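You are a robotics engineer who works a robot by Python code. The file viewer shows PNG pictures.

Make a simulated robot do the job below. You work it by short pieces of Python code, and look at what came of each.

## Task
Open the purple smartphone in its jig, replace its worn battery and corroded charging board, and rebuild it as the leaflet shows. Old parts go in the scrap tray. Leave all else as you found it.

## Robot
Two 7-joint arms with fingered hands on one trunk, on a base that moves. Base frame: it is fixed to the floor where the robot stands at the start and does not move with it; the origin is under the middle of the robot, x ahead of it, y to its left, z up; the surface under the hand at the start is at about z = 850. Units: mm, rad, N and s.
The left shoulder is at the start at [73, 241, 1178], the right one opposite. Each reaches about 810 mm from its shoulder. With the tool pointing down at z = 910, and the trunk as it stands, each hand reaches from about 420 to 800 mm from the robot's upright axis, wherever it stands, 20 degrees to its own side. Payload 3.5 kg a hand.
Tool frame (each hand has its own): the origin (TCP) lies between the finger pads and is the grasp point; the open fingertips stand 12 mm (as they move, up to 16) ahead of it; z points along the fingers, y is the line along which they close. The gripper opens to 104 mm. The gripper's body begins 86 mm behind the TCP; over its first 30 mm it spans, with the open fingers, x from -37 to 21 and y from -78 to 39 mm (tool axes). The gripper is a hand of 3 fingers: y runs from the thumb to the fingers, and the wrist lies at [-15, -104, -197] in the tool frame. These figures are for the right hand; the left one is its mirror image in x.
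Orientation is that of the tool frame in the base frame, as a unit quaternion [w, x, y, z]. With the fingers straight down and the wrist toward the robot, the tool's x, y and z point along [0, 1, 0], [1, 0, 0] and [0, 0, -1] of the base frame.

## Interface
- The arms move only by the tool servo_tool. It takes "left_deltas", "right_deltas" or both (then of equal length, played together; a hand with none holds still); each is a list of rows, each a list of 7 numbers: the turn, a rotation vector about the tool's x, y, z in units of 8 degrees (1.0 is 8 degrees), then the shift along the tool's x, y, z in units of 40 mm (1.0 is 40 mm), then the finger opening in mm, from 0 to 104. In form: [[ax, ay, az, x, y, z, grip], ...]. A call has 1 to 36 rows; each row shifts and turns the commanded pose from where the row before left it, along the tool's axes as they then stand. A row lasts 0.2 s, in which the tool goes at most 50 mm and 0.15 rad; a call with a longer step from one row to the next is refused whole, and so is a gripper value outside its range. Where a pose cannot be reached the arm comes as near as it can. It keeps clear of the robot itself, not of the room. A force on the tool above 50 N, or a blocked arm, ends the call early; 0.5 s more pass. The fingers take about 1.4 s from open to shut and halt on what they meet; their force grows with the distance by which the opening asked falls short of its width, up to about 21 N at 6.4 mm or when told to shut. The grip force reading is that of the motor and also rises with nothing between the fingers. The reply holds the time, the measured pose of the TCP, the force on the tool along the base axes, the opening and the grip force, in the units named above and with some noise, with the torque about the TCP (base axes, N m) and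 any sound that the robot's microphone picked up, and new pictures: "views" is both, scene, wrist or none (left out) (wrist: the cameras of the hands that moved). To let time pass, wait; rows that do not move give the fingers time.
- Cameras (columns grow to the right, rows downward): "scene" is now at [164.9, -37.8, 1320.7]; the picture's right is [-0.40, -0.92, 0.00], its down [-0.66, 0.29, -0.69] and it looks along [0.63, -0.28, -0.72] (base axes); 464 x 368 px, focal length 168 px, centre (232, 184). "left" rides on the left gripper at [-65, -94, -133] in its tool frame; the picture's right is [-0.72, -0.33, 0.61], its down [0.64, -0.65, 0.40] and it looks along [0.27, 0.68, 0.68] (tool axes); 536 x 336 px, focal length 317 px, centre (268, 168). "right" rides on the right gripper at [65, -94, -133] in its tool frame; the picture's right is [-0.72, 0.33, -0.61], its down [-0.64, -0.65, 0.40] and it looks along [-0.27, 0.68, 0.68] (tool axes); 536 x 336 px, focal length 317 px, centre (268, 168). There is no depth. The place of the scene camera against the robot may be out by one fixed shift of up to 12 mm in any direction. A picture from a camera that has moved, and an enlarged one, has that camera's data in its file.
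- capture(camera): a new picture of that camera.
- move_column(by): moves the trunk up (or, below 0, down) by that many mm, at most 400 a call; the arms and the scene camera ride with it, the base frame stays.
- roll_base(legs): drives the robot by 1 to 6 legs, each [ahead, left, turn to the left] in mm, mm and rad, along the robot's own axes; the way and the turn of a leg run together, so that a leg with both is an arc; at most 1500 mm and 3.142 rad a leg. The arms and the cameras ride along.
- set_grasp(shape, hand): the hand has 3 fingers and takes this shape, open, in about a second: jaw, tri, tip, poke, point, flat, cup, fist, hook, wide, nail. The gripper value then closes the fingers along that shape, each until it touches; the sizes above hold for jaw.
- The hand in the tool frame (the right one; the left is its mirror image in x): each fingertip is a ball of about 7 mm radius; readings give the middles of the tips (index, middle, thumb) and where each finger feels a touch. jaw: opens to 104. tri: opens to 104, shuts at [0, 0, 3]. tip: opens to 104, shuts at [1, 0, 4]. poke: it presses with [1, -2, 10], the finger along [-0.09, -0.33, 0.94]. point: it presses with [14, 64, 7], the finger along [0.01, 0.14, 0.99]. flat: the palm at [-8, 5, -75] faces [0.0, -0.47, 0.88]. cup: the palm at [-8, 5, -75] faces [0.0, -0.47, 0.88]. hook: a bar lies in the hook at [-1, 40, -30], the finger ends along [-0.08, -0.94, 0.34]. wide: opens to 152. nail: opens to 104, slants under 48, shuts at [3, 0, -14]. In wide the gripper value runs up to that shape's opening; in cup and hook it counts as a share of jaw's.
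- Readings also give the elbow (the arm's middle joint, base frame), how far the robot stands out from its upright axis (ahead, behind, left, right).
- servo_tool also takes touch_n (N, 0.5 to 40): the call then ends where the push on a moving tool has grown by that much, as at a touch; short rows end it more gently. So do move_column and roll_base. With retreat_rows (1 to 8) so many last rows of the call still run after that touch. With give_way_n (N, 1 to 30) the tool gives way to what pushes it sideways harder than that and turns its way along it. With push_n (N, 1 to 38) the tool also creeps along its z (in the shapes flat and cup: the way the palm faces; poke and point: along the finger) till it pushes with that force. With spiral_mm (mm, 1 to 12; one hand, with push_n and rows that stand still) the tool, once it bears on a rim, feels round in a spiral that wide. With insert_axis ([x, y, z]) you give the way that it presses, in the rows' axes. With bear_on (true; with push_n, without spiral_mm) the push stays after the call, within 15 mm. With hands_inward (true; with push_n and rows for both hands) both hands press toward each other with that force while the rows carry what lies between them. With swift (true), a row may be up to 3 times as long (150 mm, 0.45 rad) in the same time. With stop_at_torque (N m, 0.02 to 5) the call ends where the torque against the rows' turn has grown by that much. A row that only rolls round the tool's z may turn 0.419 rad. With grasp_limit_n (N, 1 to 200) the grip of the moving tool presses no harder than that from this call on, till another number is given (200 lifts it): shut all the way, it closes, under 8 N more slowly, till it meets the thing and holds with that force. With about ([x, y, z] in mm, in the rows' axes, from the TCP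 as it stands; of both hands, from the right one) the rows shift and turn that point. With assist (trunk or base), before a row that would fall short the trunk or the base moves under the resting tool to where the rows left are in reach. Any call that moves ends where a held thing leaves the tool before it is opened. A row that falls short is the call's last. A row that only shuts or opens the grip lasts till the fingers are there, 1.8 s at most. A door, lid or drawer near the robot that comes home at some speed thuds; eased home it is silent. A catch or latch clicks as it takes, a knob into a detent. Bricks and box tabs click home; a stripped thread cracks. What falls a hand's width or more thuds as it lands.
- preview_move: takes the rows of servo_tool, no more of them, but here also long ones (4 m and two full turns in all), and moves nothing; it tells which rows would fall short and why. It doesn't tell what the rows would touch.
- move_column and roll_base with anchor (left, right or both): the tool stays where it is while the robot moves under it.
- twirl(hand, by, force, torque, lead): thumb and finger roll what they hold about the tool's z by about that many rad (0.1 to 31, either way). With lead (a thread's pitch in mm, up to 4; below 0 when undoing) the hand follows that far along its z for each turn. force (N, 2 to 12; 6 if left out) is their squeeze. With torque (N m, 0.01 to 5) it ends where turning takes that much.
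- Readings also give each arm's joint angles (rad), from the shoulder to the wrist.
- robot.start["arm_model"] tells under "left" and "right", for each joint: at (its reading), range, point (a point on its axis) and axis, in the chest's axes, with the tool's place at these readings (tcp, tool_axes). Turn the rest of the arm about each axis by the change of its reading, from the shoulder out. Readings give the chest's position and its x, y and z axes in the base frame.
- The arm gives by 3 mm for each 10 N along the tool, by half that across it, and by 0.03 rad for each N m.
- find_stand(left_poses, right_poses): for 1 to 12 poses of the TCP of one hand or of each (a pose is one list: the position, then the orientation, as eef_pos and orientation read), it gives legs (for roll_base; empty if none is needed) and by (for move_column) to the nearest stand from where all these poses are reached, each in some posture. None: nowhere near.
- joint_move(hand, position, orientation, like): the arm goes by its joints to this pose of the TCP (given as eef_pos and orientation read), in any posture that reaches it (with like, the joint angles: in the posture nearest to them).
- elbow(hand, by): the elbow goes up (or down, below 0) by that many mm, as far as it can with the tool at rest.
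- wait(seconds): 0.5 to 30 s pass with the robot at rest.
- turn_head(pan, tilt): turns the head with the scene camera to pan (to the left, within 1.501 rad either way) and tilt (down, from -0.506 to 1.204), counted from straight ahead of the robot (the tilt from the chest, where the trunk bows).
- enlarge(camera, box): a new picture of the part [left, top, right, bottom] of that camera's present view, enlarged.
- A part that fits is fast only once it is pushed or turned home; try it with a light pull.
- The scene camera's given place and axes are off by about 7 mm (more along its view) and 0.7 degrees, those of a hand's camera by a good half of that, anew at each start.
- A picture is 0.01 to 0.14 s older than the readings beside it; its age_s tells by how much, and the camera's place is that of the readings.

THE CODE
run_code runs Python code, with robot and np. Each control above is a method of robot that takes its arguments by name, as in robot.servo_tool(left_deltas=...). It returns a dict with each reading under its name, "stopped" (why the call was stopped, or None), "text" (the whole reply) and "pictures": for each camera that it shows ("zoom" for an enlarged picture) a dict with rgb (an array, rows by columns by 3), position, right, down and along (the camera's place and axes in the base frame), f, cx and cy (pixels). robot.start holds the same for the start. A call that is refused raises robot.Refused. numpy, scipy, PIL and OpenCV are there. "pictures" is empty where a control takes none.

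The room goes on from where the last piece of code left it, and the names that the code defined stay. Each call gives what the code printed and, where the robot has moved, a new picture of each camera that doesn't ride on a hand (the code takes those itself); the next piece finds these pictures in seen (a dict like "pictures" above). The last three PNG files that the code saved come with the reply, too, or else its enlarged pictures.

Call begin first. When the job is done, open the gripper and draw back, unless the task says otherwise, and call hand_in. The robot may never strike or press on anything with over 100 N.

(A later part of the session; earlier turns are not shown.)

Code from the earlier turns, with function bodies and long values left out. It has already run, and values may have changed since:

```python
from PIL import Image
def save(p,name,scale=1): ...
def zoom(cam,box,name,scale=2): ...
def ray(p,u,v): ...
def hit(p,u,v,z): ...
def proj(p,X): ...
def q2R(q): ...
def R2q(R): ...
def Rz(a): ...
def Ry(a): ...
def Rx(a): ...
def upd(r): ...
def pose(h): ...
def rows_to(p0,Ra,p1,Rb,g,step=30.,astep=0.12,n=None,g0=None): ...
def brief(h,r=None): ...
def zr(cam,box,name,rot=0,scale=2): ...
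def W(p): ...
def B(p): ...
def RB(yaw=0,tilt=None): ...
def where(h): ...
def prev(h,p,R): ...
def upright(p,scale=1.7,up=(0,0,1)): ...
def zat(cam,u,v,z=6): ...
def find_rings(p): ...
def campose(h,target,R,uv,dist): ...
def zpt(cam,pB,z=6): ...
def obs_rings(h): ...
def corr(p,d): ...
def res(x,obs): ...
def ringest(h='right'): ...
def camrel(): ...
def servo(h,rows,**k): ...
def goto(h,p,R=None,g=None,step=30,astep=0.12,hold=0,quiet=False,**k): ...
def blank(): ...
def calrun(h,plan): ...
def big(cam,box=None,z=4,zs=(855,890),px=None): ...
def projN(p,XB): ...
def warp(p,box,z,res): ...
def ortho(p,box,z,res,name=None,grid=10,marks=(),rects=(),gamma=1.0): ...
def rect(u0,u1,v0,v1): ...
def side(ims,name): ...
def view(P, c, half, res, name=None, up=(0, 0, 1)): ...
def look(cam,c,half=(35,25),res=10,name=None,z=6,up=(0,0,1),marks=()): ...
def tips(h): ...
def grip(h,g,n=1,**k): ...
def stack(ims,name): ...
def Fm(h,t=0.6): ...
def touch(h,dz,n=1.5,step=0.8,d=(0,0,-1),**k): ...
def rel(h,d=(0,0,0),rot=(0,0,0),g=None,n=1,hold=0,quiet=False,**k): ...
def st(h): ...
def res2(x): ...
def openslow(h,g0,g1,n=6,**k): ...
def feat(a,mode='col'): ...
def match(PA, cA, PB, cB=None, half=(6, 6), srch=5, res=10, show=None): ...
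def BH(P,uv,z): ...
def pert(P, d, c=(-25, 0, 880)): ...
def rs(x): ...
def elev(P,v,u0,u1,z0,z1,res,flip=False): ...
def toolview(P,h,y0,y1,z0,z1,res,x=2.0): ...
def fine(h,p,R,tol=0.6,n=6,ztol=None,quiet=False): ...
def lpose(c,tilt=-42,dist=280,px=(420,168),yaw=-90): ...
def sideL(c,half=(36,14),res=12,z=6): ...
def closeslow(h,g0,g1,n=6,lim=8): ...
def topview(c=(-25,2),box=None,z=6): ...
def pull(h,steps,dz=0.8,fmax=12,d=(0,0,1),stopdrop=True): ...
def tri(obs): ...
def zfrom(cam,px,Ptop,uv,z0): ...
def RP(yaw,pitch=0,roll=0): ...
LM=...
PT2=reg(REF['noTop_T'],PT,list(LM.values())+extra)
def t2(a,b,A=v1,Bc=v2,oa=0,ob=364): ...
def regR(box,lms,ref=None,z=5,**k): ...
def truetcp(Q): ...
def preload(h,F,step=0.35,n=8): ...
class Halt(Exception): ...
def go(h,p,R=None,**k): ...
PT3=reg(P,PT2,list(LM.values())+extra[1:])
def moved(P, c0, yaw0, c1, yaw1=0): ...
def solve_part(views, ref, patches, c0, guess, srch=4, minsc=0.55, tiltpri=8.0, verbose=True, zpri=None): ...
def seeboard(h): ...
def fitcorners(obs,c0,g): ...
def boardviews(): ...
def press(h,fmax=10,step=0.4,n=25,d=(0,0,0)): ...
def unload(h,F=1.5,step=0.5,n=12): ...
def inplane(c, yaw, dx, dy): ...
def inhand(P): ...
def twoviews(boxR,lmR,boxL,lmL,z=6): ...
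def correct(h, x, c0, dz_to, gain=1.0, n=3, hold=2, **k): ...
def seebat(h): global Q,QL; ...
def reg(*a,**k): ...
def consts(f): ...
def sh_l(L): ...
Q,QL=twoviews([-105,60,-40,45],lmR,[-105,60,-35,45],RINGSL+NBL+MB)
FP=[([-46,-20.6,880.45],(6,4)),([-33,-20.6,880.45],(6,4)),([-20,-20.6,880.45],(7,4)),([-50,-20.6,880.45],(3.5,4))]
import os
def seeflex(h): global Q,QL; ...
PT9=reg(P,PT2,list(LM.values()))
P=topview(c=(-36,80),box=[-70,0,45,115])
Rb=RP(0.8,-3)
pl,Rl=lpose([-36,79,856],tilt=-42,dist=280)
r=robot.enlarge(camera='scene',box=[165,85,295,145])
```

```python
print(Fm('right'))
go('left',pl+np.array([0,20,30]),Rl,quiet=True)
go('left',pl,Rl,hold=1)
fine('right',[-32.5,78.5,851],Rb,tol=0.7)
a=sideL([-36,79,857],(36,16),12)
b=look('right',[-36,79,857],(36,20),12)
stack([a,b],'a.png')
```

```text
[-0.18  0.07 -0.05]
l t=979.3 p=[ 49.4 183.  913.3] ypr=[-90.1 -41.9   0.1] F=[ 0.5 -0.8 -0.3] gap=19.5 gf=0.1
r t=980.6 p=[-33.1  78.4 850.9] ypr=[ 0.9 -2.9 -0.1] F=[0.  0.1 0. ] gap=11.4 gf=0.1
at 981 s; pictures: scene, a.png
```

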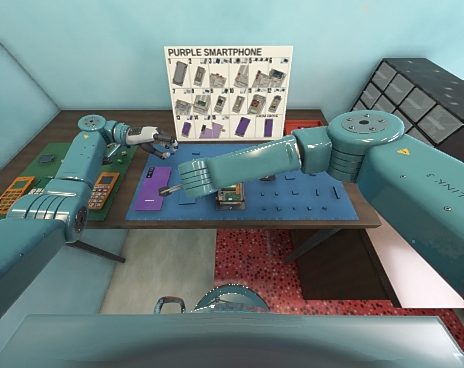

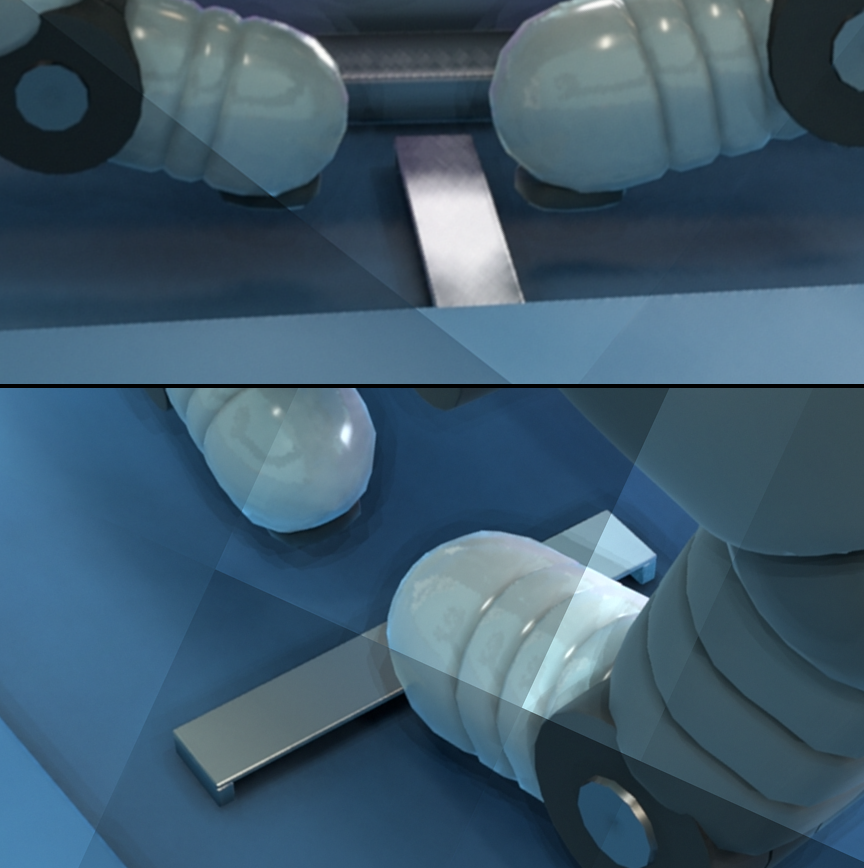

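```python
Pr=b.info['P']
a1=ortho(Pr,[-60,-15,50,110],854.4,10,'a.png',grid=5)
print(tips('right'))
```

```text
[array([-20.29,  81.64, 865.46]), array([-38.58,  71.11, 897.79]), array([-48.06,  80.5 , 864.56])]
at 981 s; pictures: a.png
```

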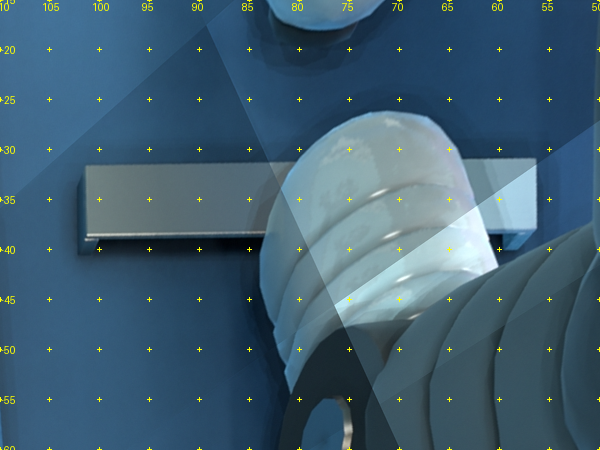

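```python
rel('right',(-2.4,0,0),n=2,hold=2)
r=touch('right',9,n=1.5,step=0.7)
print(r['stopped'])
a=sideL([-36,79,855],(36,16),12)
b=look('right',[-36,79,855],(36,20),12)
stack([a,b],'a.png')
```

```text
r t=981.5 p=[-34.6  77.9 851.6] ypr=[ 0.9 -2.9 -0.1] F=[ 0.1 -0.2 -0.1] gap=11.4 gf=0.0
r t=984.2 p=[-34.1  78.6 845.1] ypr=[ 0.9 -2.9 -0.1] F=[-0.   0.4  0.2] gap=11.5 gf=0.0 right_touch: [-, -, [2.3, -14.2, -6.6]] TOUCHED
stopped in row 11 (right hand): the force on the tool changed by as much as was asked; the commanded pose now lies on the row's line, as far along as the tool got
at 984 s; pictures: scene, a.png
```

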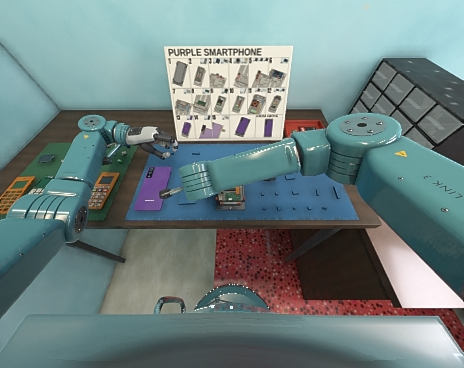

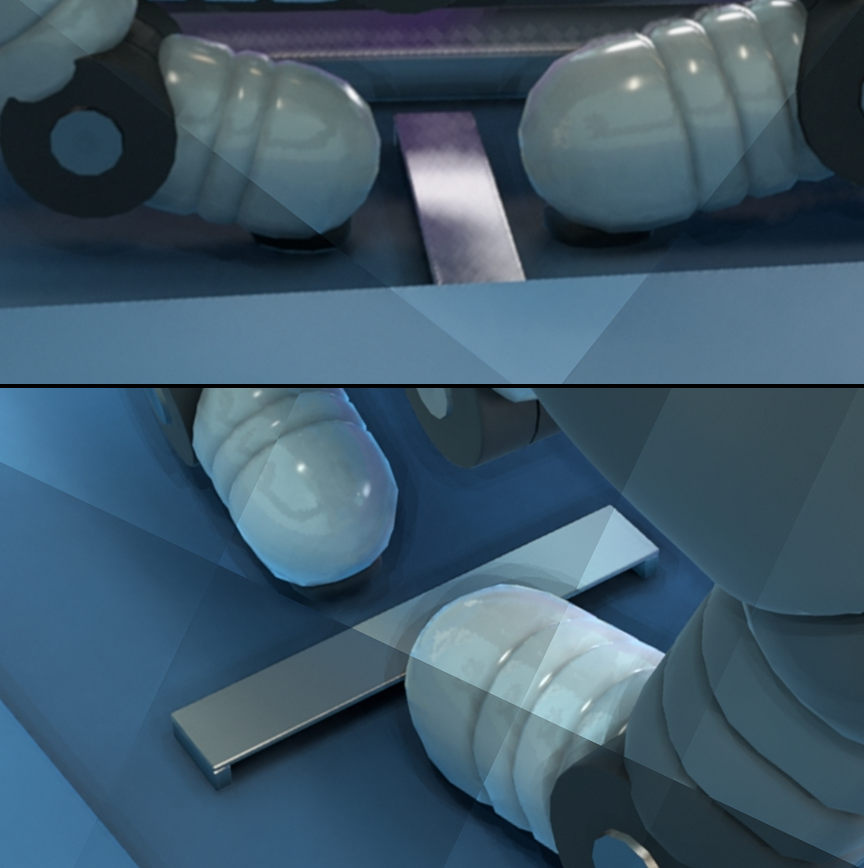

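```python
r=grip('right',0,6,grasp_limit_n=4); st('right')
a=sideL([-36,79,855],(36,16),12)
r=rel('right',(0,0,10),n=5,hold=1)
a2=sideL([-36,79,865],(36,16),12)
b=look('right',[-36,79,865],(36,20),12)
stack([a,a2,b],'a.png')
```

```text
r t=986.0 p=[-34.1  78.5 845.4] ypr=[ 0.9 -2.9 -0.1] F=[-0.  -0.3  0.7] gap=1.3 gf=4.1 right_touch: [[3.7, 1.2, -9.4], -, [4.7, -6.7, -8.7]]
r t=987.2 p=[-34.6  78.7 855.2] ypr=[ 0.9 -2.9 -0.1] F=[-0.  -0.9 -0.3] gap=1.2 gf=4.0 right_touch: [[3.2, 1.1, -8.9], -, [5.7, -6.6, -8.8]]
at 987 s; pictures: scene, a.png
```

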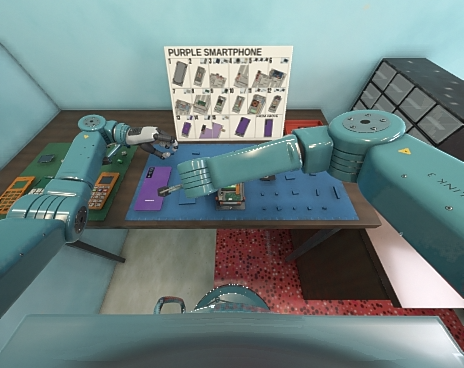

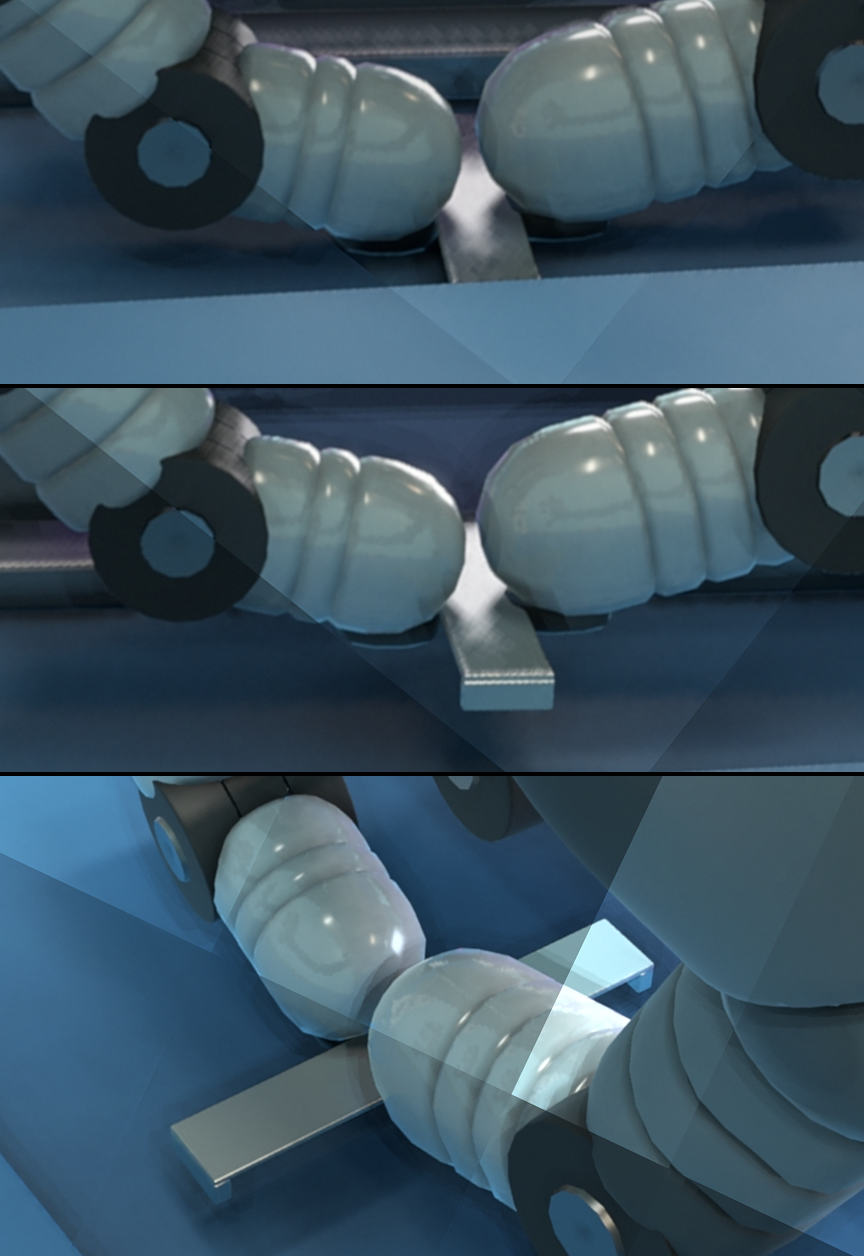

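```python
go('right',[-34.5,78.5,895],Rb,step=12,quiet=True)
go('right',[16,-8.2,895],RP(0,-3),step=20,quiet=True)
go('right',[16,-8.2,882],RP(0,-3),step=8,hold=1)
pl,Rl=lpose([13,-9,882],tilt=-36,dist=270)
print(pl); prev('left',pl,Rl)
```

```text
r t=991.0 p=[ 14.5  -9.6 881.6] ypr=[-0.2 -3.2  0.2] F=[ 0.2 -0.3  0.2] gap=1.8 gf=4.0 right_touch: [[2.0, -0.4, -9.1], -, [4.7, -6.5, -9.4]]
[ 96.36  79.33 946.83]
every row is in reach
left fingertips at the last pose, as now bent (base frame): [[766.0, -177.0, 968.0], [790.0, -146.0, 983.0], [777.0, -150.0, 949.0]]
at 991 s; pictures: scene
```

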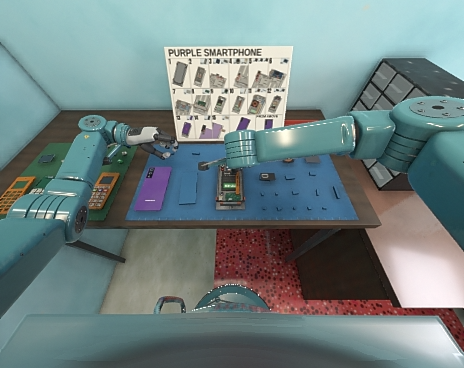

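```python
pl,Rl=lpose([13,-9,882],tilt=-38,dist=285)
go('left',[pl[0],pl[1]+50,pl[2]+10],Rl,quiet=True)
go('left',pl,Rl,step=15,hold=2)
Pr=big('right',[-65,60,-40,45],z=6,zs=(872,895))
Pl=big('left',[-65,60,-40,45],z=6,zs=(872,895))
stack([view(Pl,[5,-9,886],(55,25),9),view(Pr,[5,-9,886],(55,35),9)],'a.png')
```

```text
l t=993.5 p=[ 97.9  96.5 949.5] ypr=[-90.1 -37.7  -0.1] F=[-0.  -0.2  0.3] gap=19.5 gf=0.1 right_touch: [[1.5, 0.9, -9.1], -, [5.9, -6.1, -8.5]]
at 994 s; pictures: scene, a.png
```

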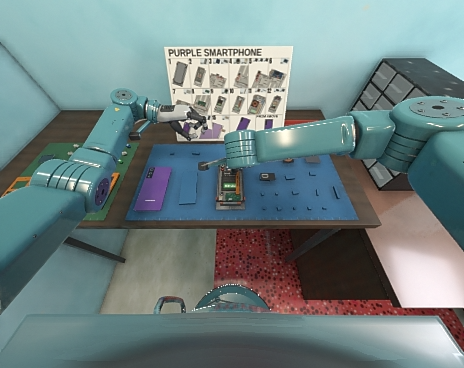

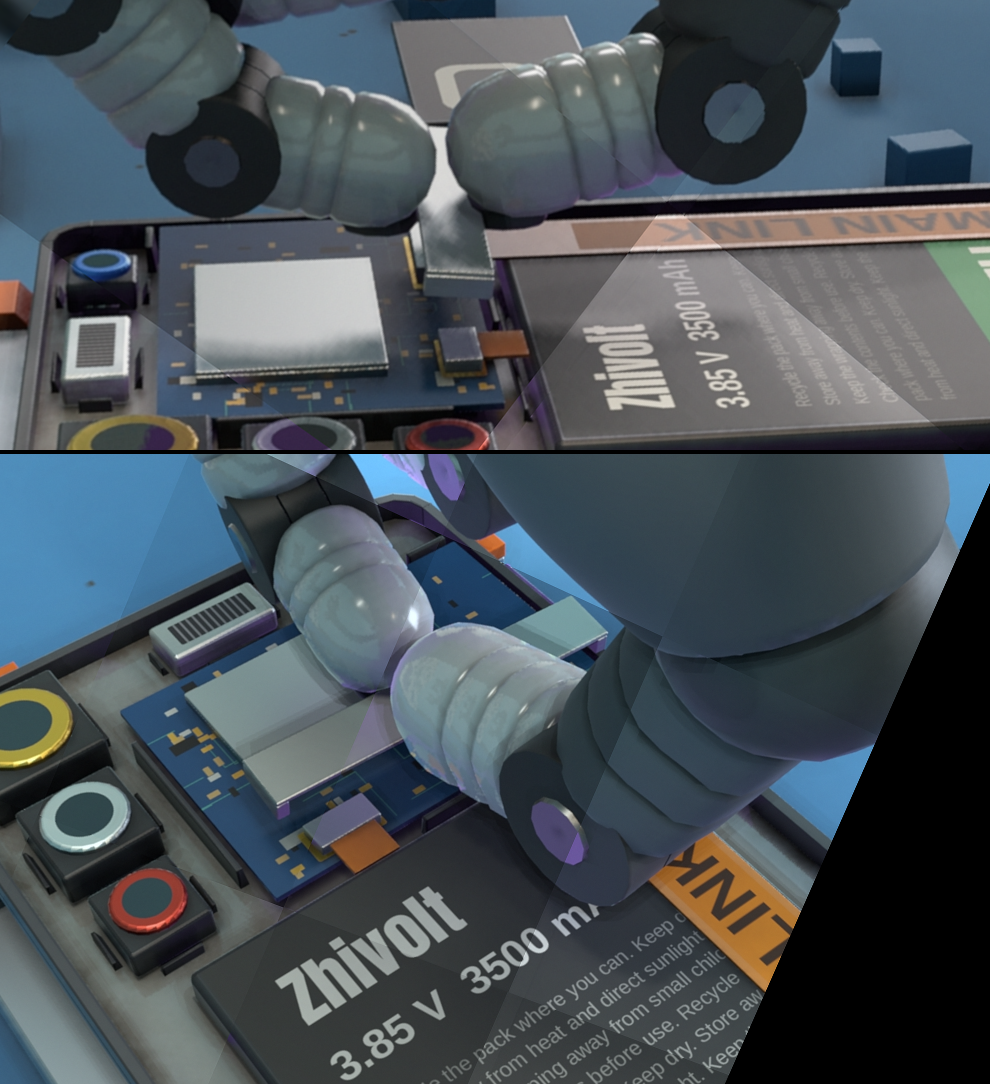

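```python
lmT=[(LM['yel'][0],LM['yel'][1],PT9),(LM['wht'][0],LM['wht'][1],PT9),(LM['red'][0],LM['red'][1],PT9),([-4,13,879.65],(5,10),PT9),([-13.5,16,879.65],(3,7),PT9),([-13.5,0,879.65],(3,7),PT9),([50.3,0,879.2],(3,7),PT9),([-20,-20.6,880.45],(7,4),PT9),([-28,10,879.65],(6,10),PT9),([33,13,878.4],(7,2.5),PT9)]
def seetop(boxR=[-45,60,-40,45],boxL=[-45,60,-40,45]):
    global Q,QL
    Q,QL=twoviews(boxR,lmT,boxL,lmT)
def orthos(box,z,res=12,name='d.png',ref=None,zref=None,rects=()):
    ims=[]
    for P_,z_ in [(Q,z),(QL,z)]+([(ref,zref)] if ref is not None else []):
        ortho(P_,box,z_,res,'_t.png',grid=5,rects=rects); ims.append(Image.open('_t.png').copy())
    os.remove('_t.png'); stack(ims,name)
seetop()
print(B(Q['position']),B(QL['position']))
orthos([2,24,-40,25],891,14,ref=PT2,zref=881.1)
```

```text
[ -79.59   55.21 1006.29] [ 35.04 251.43 994.86]
at 994 s; pictures: d.png
```

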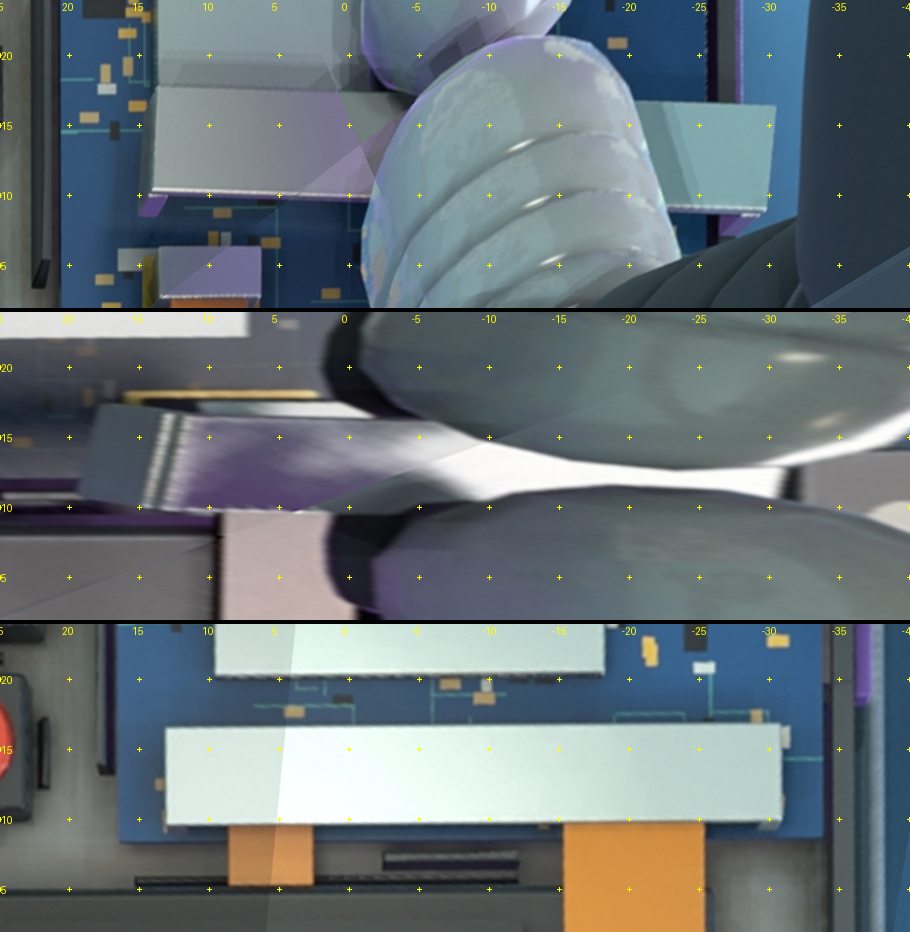

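```python
r=rel('right',(0.35,-1.0,-7),rot=(0,0,1.9),n=5,hold=2)
print(r['stopped'])
seetop()
orthos([2,24,-40,25],884.6,14,ref=PT2,zref=881.1)
stack([view(QL,[10,-9,884],(45,18),11)],'e.png')
```

```text
r t=995.0 p=[ 16.5 -10.  874.7] ypr=[ 1.7 -3.1  0. ] F=[ 0.3 -0.3 -0.2] gap=1.8 gf=4.6 right_touch: [[2.1, -0.3, -8.0], -, [4.7, -6.3, -9.4]]
None
at 995 s; pictures: scene, d.png, e.png
```

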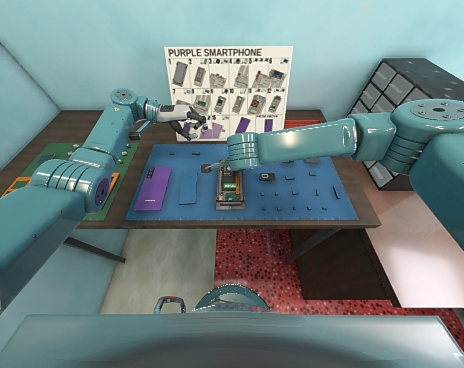

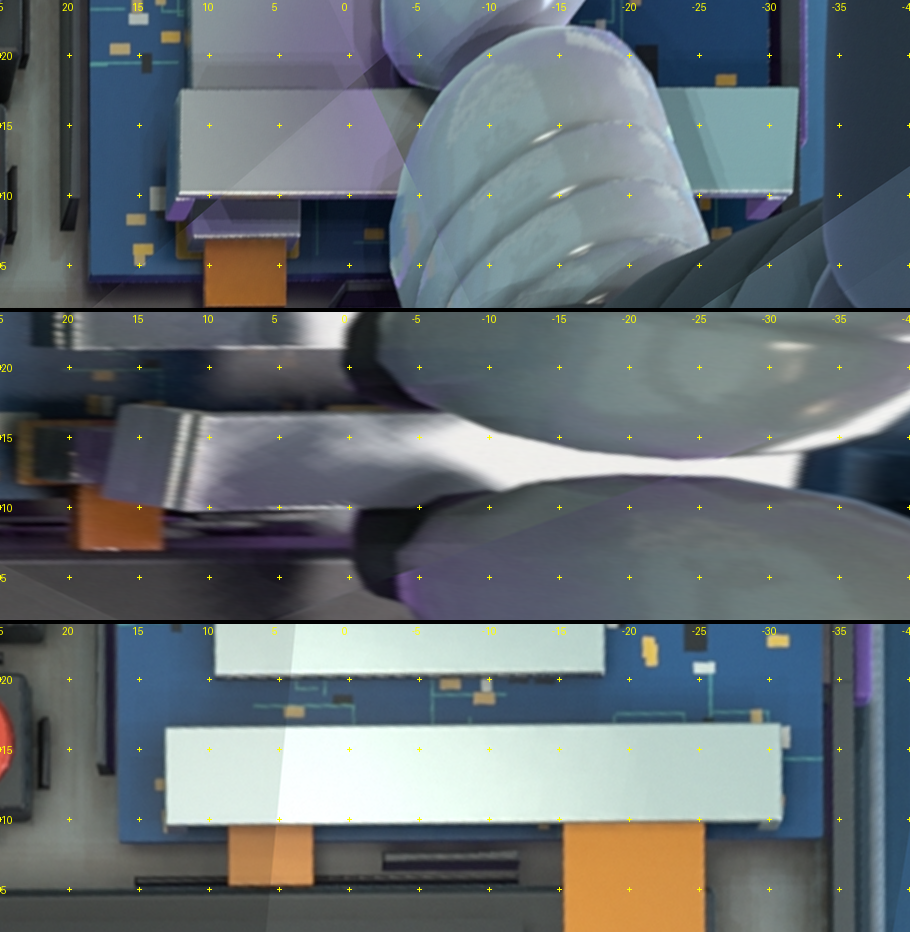

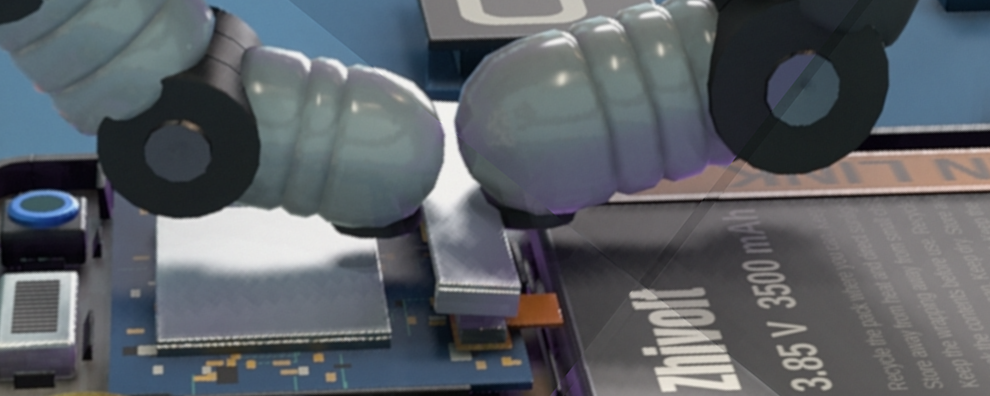

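```python
r=rel('right',(-0.3,0.7,-1),n=2,hold=2)
r=touch('right',4,n=1.2,step=0.5)
print(r['stopped'])
seetop()
orthos([2,24,-40,25],882,14,ref=PT2,zref=881.1)
stack([view(QL,[10,-9,884],(45,18),11)],'e.png')
```

```text
r t=995.9 p=[ 14.8  -8.8 874.7] ypr=[ 1.7 -3.1  0. ] F=[ 0.3  0.1 -0.2] gap=1.8 gf=4.4 right_touch: [[2.1, -0.1, -9.7], -, [5.1, -6.1, -9.2]]
r t=997.7 p=[ 16.2  -8.6 871.1] ypr=[ 1.7 -3.1  0. ] F=[1.  0.6 0.4] gap=1.5 gf=4.1 right_touch: [[2.0, 0.1, -9.6], -, [4.9, -7.3, -9.8]] TOUCHED
stopped in row 6 (right hand): the force on the tool changed by as much as was asked; the commanded pose now lies on the row's line, as far along as the tool got
at 998 s; pictures: scene, d.png, e.png
```

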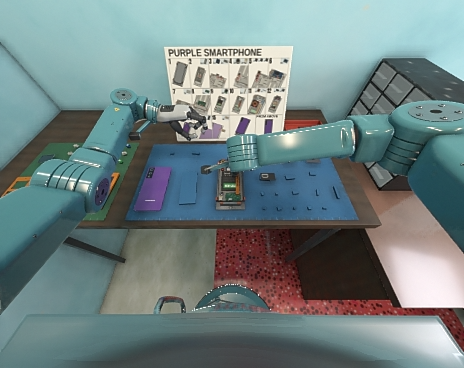

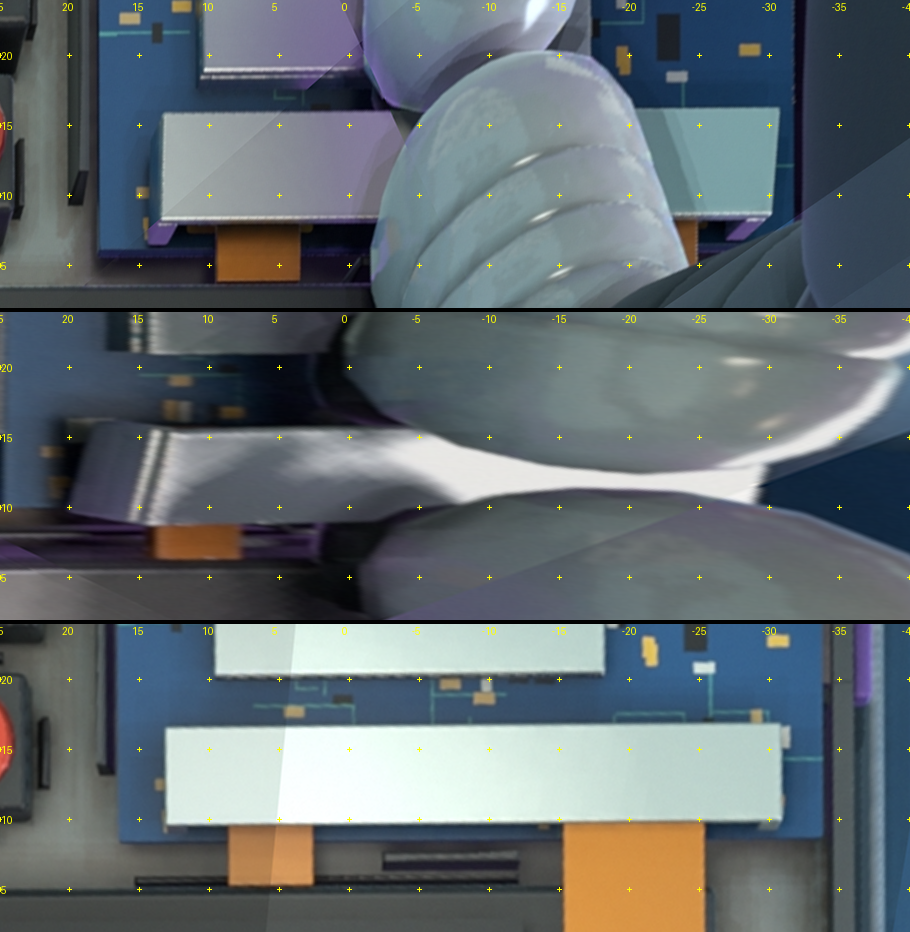

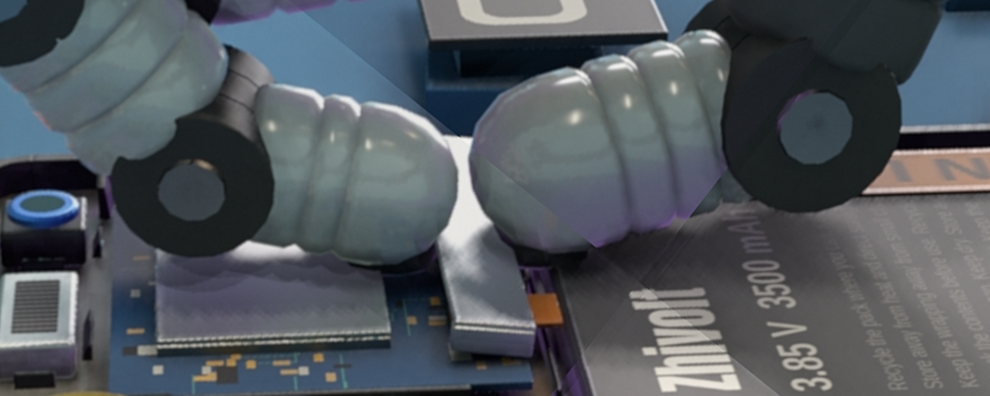

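```python
r=rel('right',(1.0,-0.2,0.2),n=3,hold=3)
print(Fm('right'))
seetop()
orthos([2,24,-40,25],882,14,ref=PT2,zref=881.1)
```

```text
r t=999.0 p=[ 15.6  -9.7 872.9] ypr=[ 1.7 -3.1  0. ] F=[-0.  -0.4  0.2] gap=1.5 gf=4.0 right_touch: [[1.6, 0.4, -9.0], -, [4.9, -6.9, -9.6]]
[0.6  0.04 0.34]
at 1000 s; pictures: scene, d.png
```

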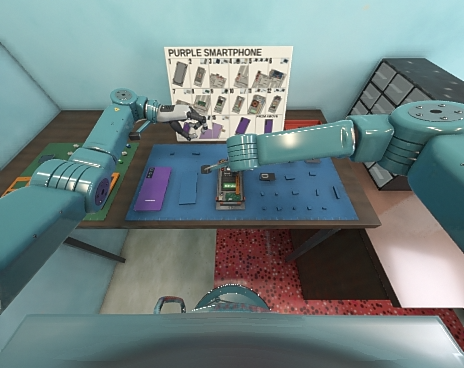

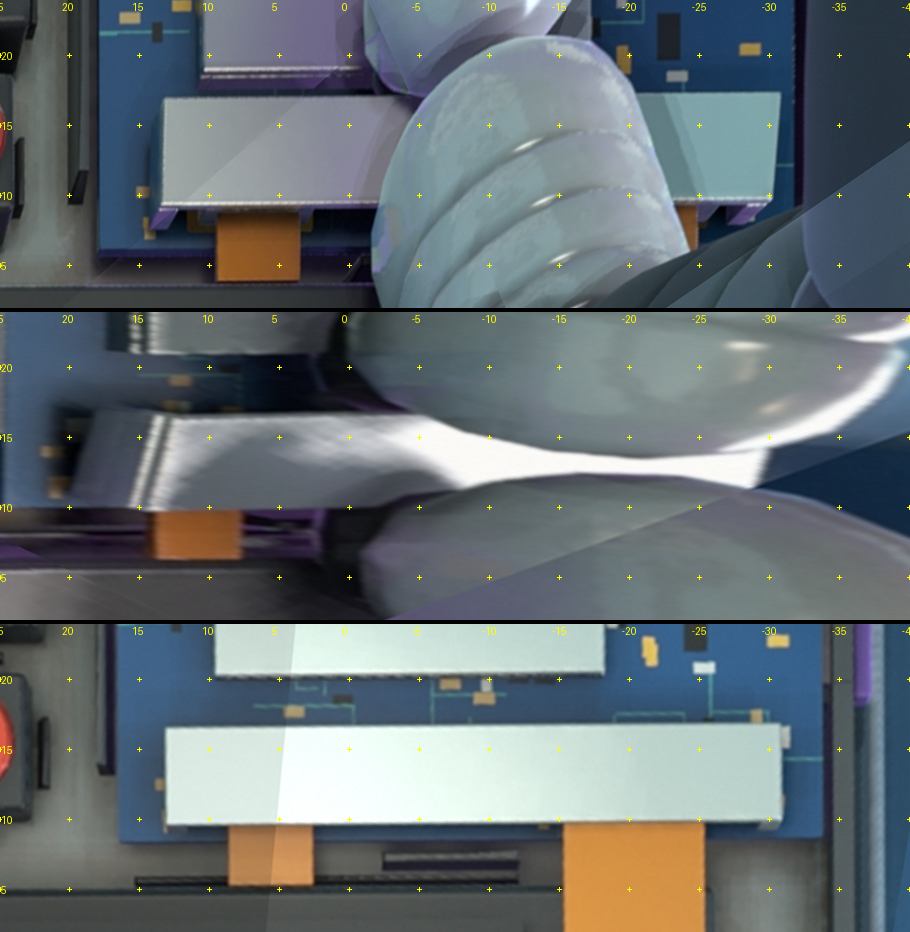

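```python
r=grip('right',5,3); st('right'); print('heard' in r['text'], r['stopped'])
r=rel('right',(0,0,0.8),n=1,g=8,hold=1)
r=rel('right',(0,0,8),n=5,hold=1)
seetop()
orthos([2,24,-40,25],881.1,14,ref=PT2,zref=881.1)
stack([view(QL,[10,-9,884],(45,18),11)],'e.png')
```

```text
r t=1000.4 p=[ 15.7  -9.7 873. ] ypr=[ 1.7 -3.1  0. ] F=[ 0.1 -0.   0.4] gap=4.2 gf=0.1 right_touch: [-, -, [3.8, -9.0, -8.4]]
False None
r t=1001.5 p=[ 15.7  -9.1 873.8] ypr=[ 1.7 -3.1  0. ] F=[-0.3 -0.4  1.1] gap=8.8 gf=0.1 right_touch: [-, -, [-0.8, -6.1, -7.0]]
r t=1002.9 p=[ 16.8  -8.6 881.3] ypr=[ 1.7 -3.1  0. ] F=[-1.1  0.3  0. ] gap=9.8 gf=0.0
at 1003 s; pictures: scene, d.png, e.png
```

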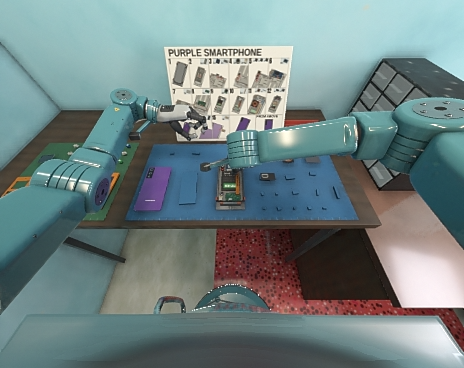

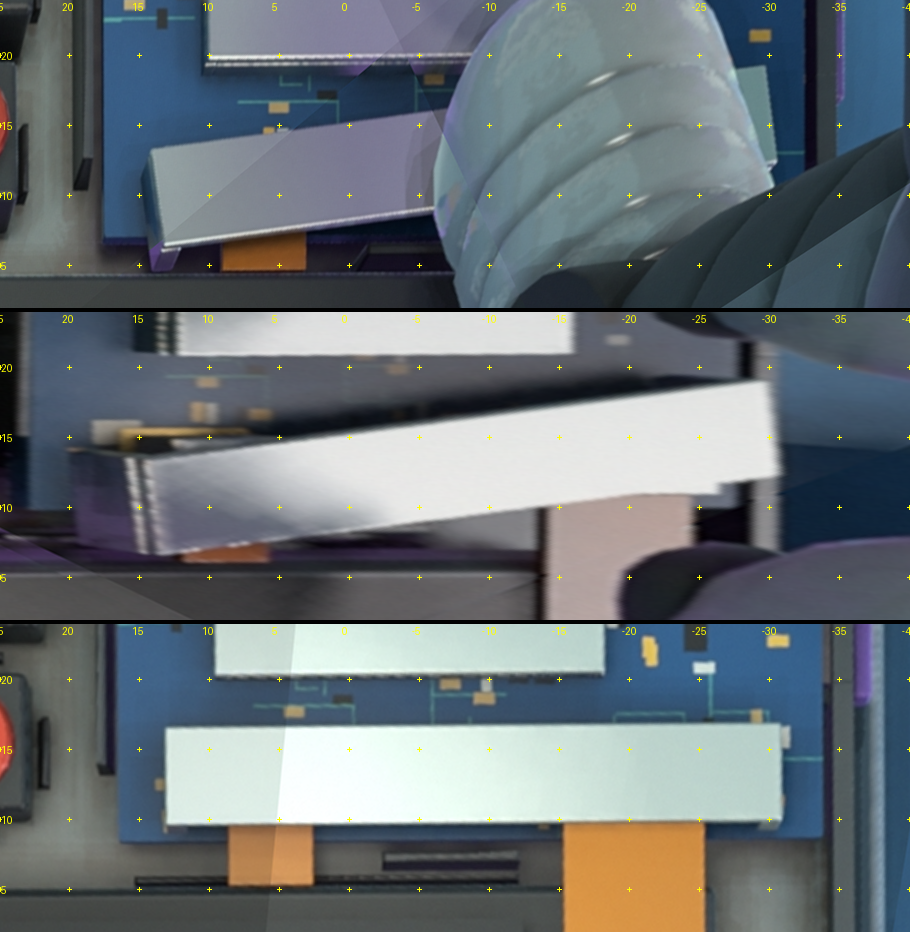

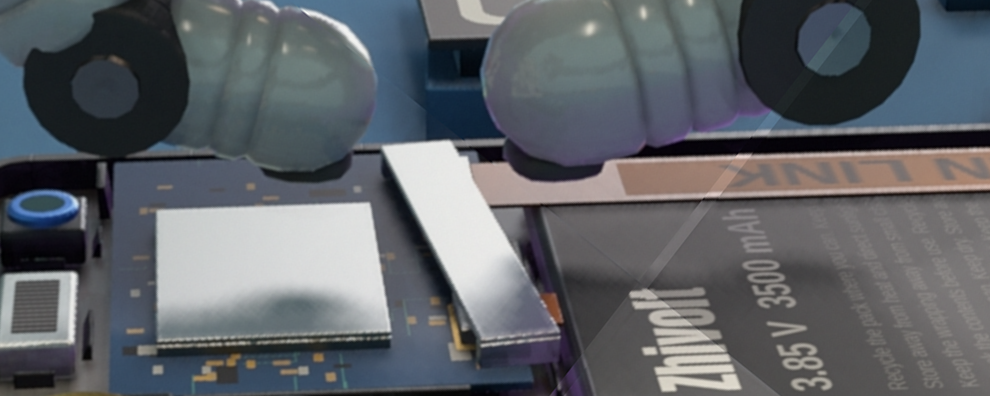

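```python
R6=RP(0,-6)
go('right',[18,7.5,882],R6,g=16,step=6,hold=2,quiet=True)
fine('right',[18,7.5,876.5],R6,tol=0.7)
seetop()
orthos([-8,28,-40,25],881.1,12)
stack([view(QL,[10,5,884],(45,18),11)],'e.png')
```

```text
r t=1005.8 p=[ 17.7   7.1 876.4] ypr=[ 0.1 -6.1  0.1] F=[ 0.3 -0.   0. ] gap=17.2 gf=0.2
at 1006 s; pictures: scene, d.png, e.png
```

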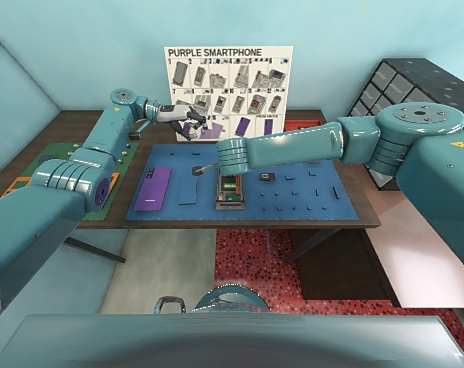

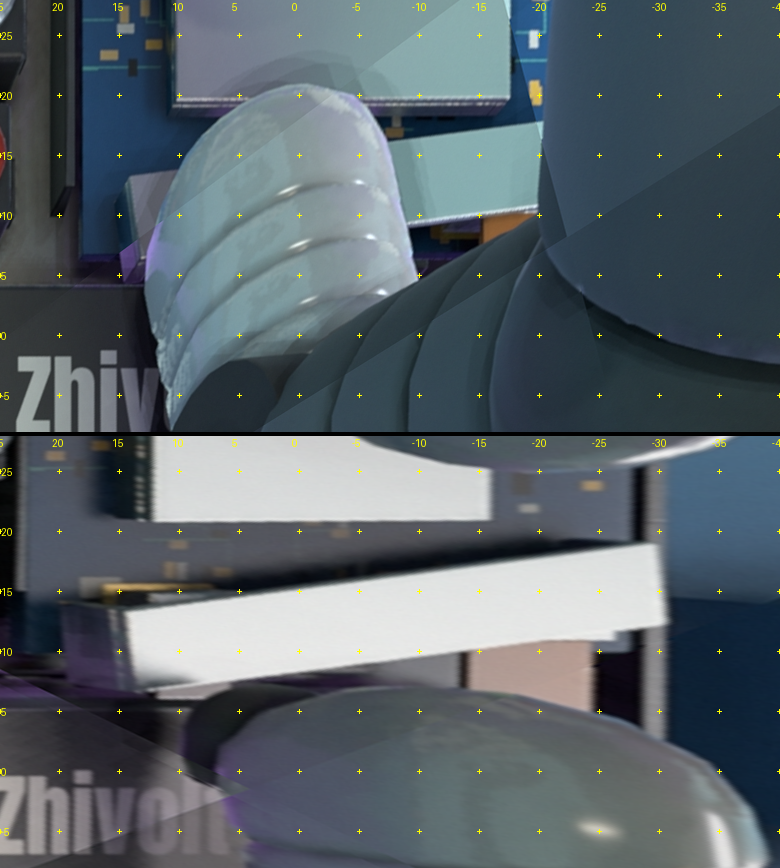

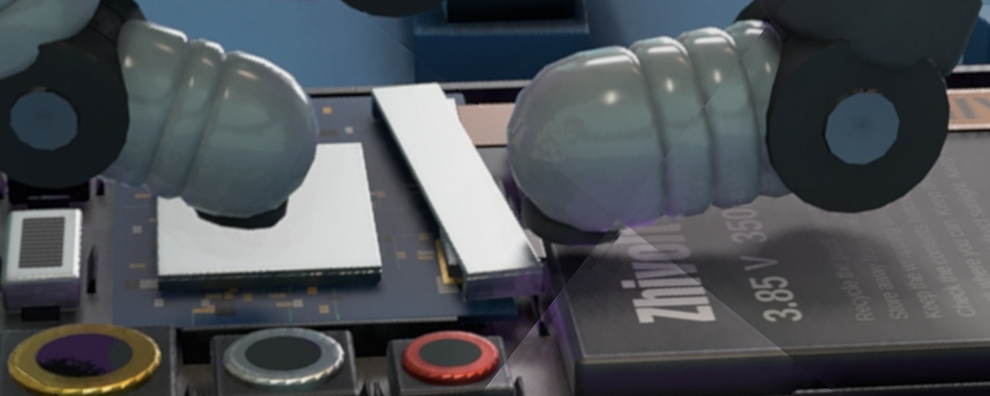

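```python
rel('right',(-2.5,2,0),n=3,hold=2)
r=touch('right',4,n=1.0,step=0.5)
print(r['stopped'])
rel('right',(0,0,0.3),n=1,hold=2)
seetop()
orthos([-8,28,-40,25],881.1,12)
stack([view(QL,[10,5,884],(45,18),11)],'e.png')
```

```text
r t=1006.9 p=[ 16.7   9.  876.4] ypr=[ 0.1 -6.1  0.1] F=[-0.1 -0.1 -0.2] gap=17.2 gf=0.0
r t=1009.1 p=[ 16.6   8.9 874.1] ypr=[ 0.1 -6.1  0.1] F=[-0.3 -0.4 -0.3] gap=17.3 gf=0.1 TOUCHED
stopped in row 8 (right hand): the force on the tool changed by as much as was asked; the commanded pose now lies on the row's line, as far along as the tool got
r t=1009.7 p=[ 16.6   8.9 874.1] ypr=[ 0.1 -6.1  0.1] F=[-0.2  0.1  0.8] gap=17.3 gf=0.1
at 1010 s; pictures: scene, d.png, e.png
```

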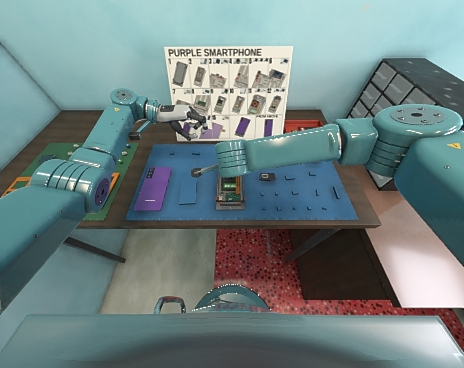

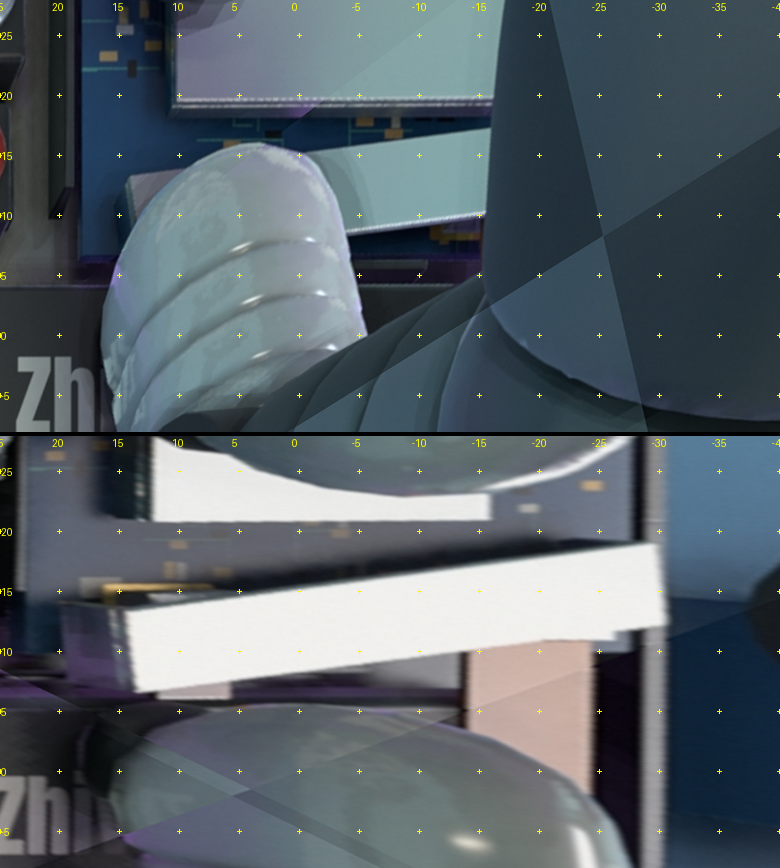

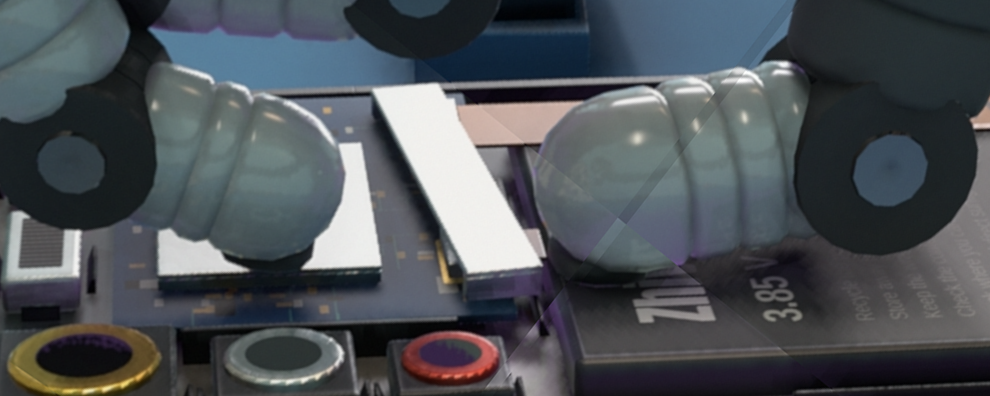

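```python
r=rel('right',(3.3,0,0.1),n=9,hold=2)
print(r['stopped'])
seetop()
BR=[(9.75,16.65,-30.9,13.1)]
orthos([2,24,-40,25],881.1,14,ref=PT2,zref=881.1)
```

```text
r t=1012.0 p=[ 19.7   9.7 873.4] ypr=[ 0.1 -6.1  0.1] F=[ 0.1 -0.2  0.2] gap=17.3 gf=0.0
None
at 1012 s; pictures: scene, d.png
```

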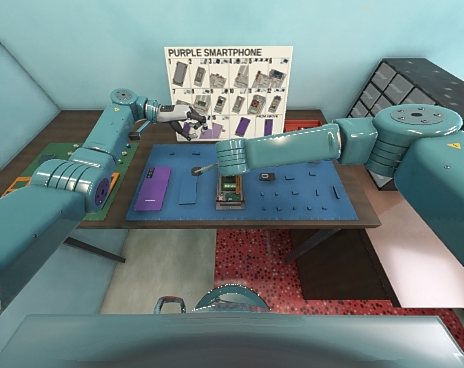

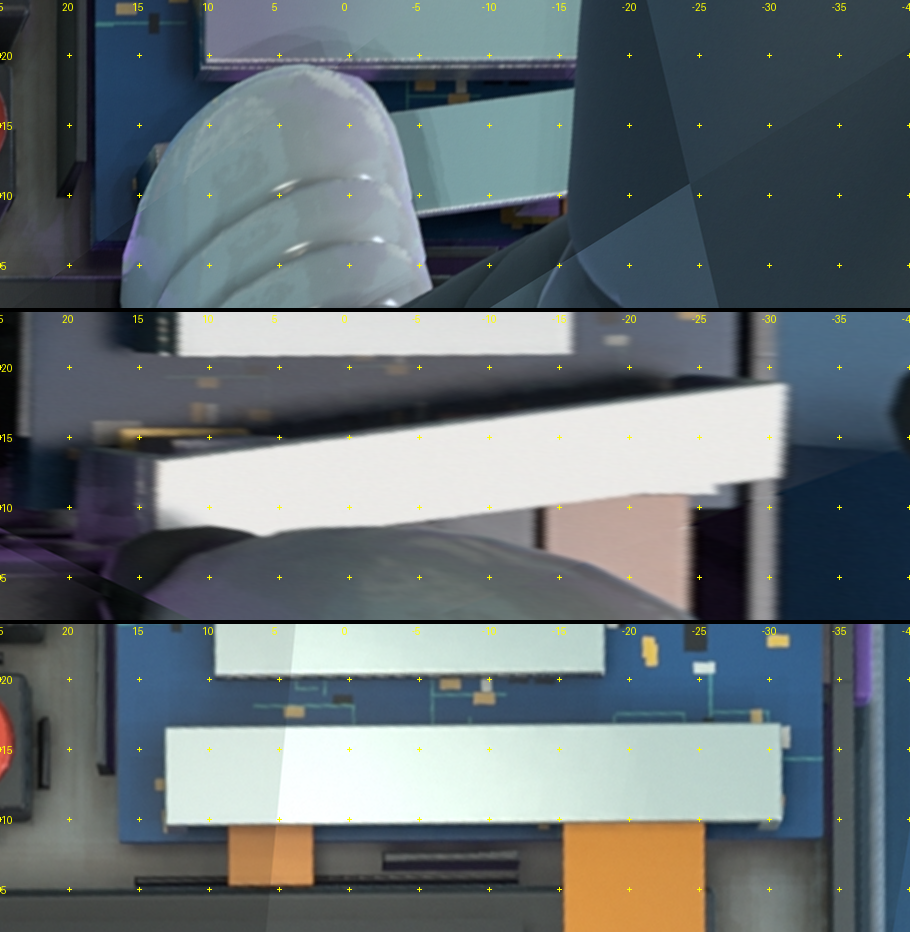

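```python
a=view(QL,[8,10,882],(22,10),22)
print(Fm('right'))
r=rel('right',(-3.5,0,0),n=6,hold=2)
r=touch('right',3,n=1.6,step=0.4)
print(r['stopped'],Fm('right'))
seetop()
stack([a,view(QL,[8,10,882],(22,10),22)],'e.png')
```

```text
[-0.14  0.15  0.29]
r t=1014.3 p=[ 15.   10.6 874.9] ypr=[ 0.1 -6.1  0.1] F=[ 0.4 -0.1 -0.6] gap=17.3 gf=0.1
r t=1015.8 p=[ 16.1   9.3 873.8] ypr=[ 0.1 -6.1  0.1] F=[ 0.2 -0.5  0. ] gap=17.3 gf=0.0 TOUCHED
stopped in row 5 (right hand): the force on the tool changed by as much as was asked; the commanded pose now lies on the row's line, as far along as the tool got [ 0.02 -0.    0.29]
at 1016 s; pictures: scene, e.png
```

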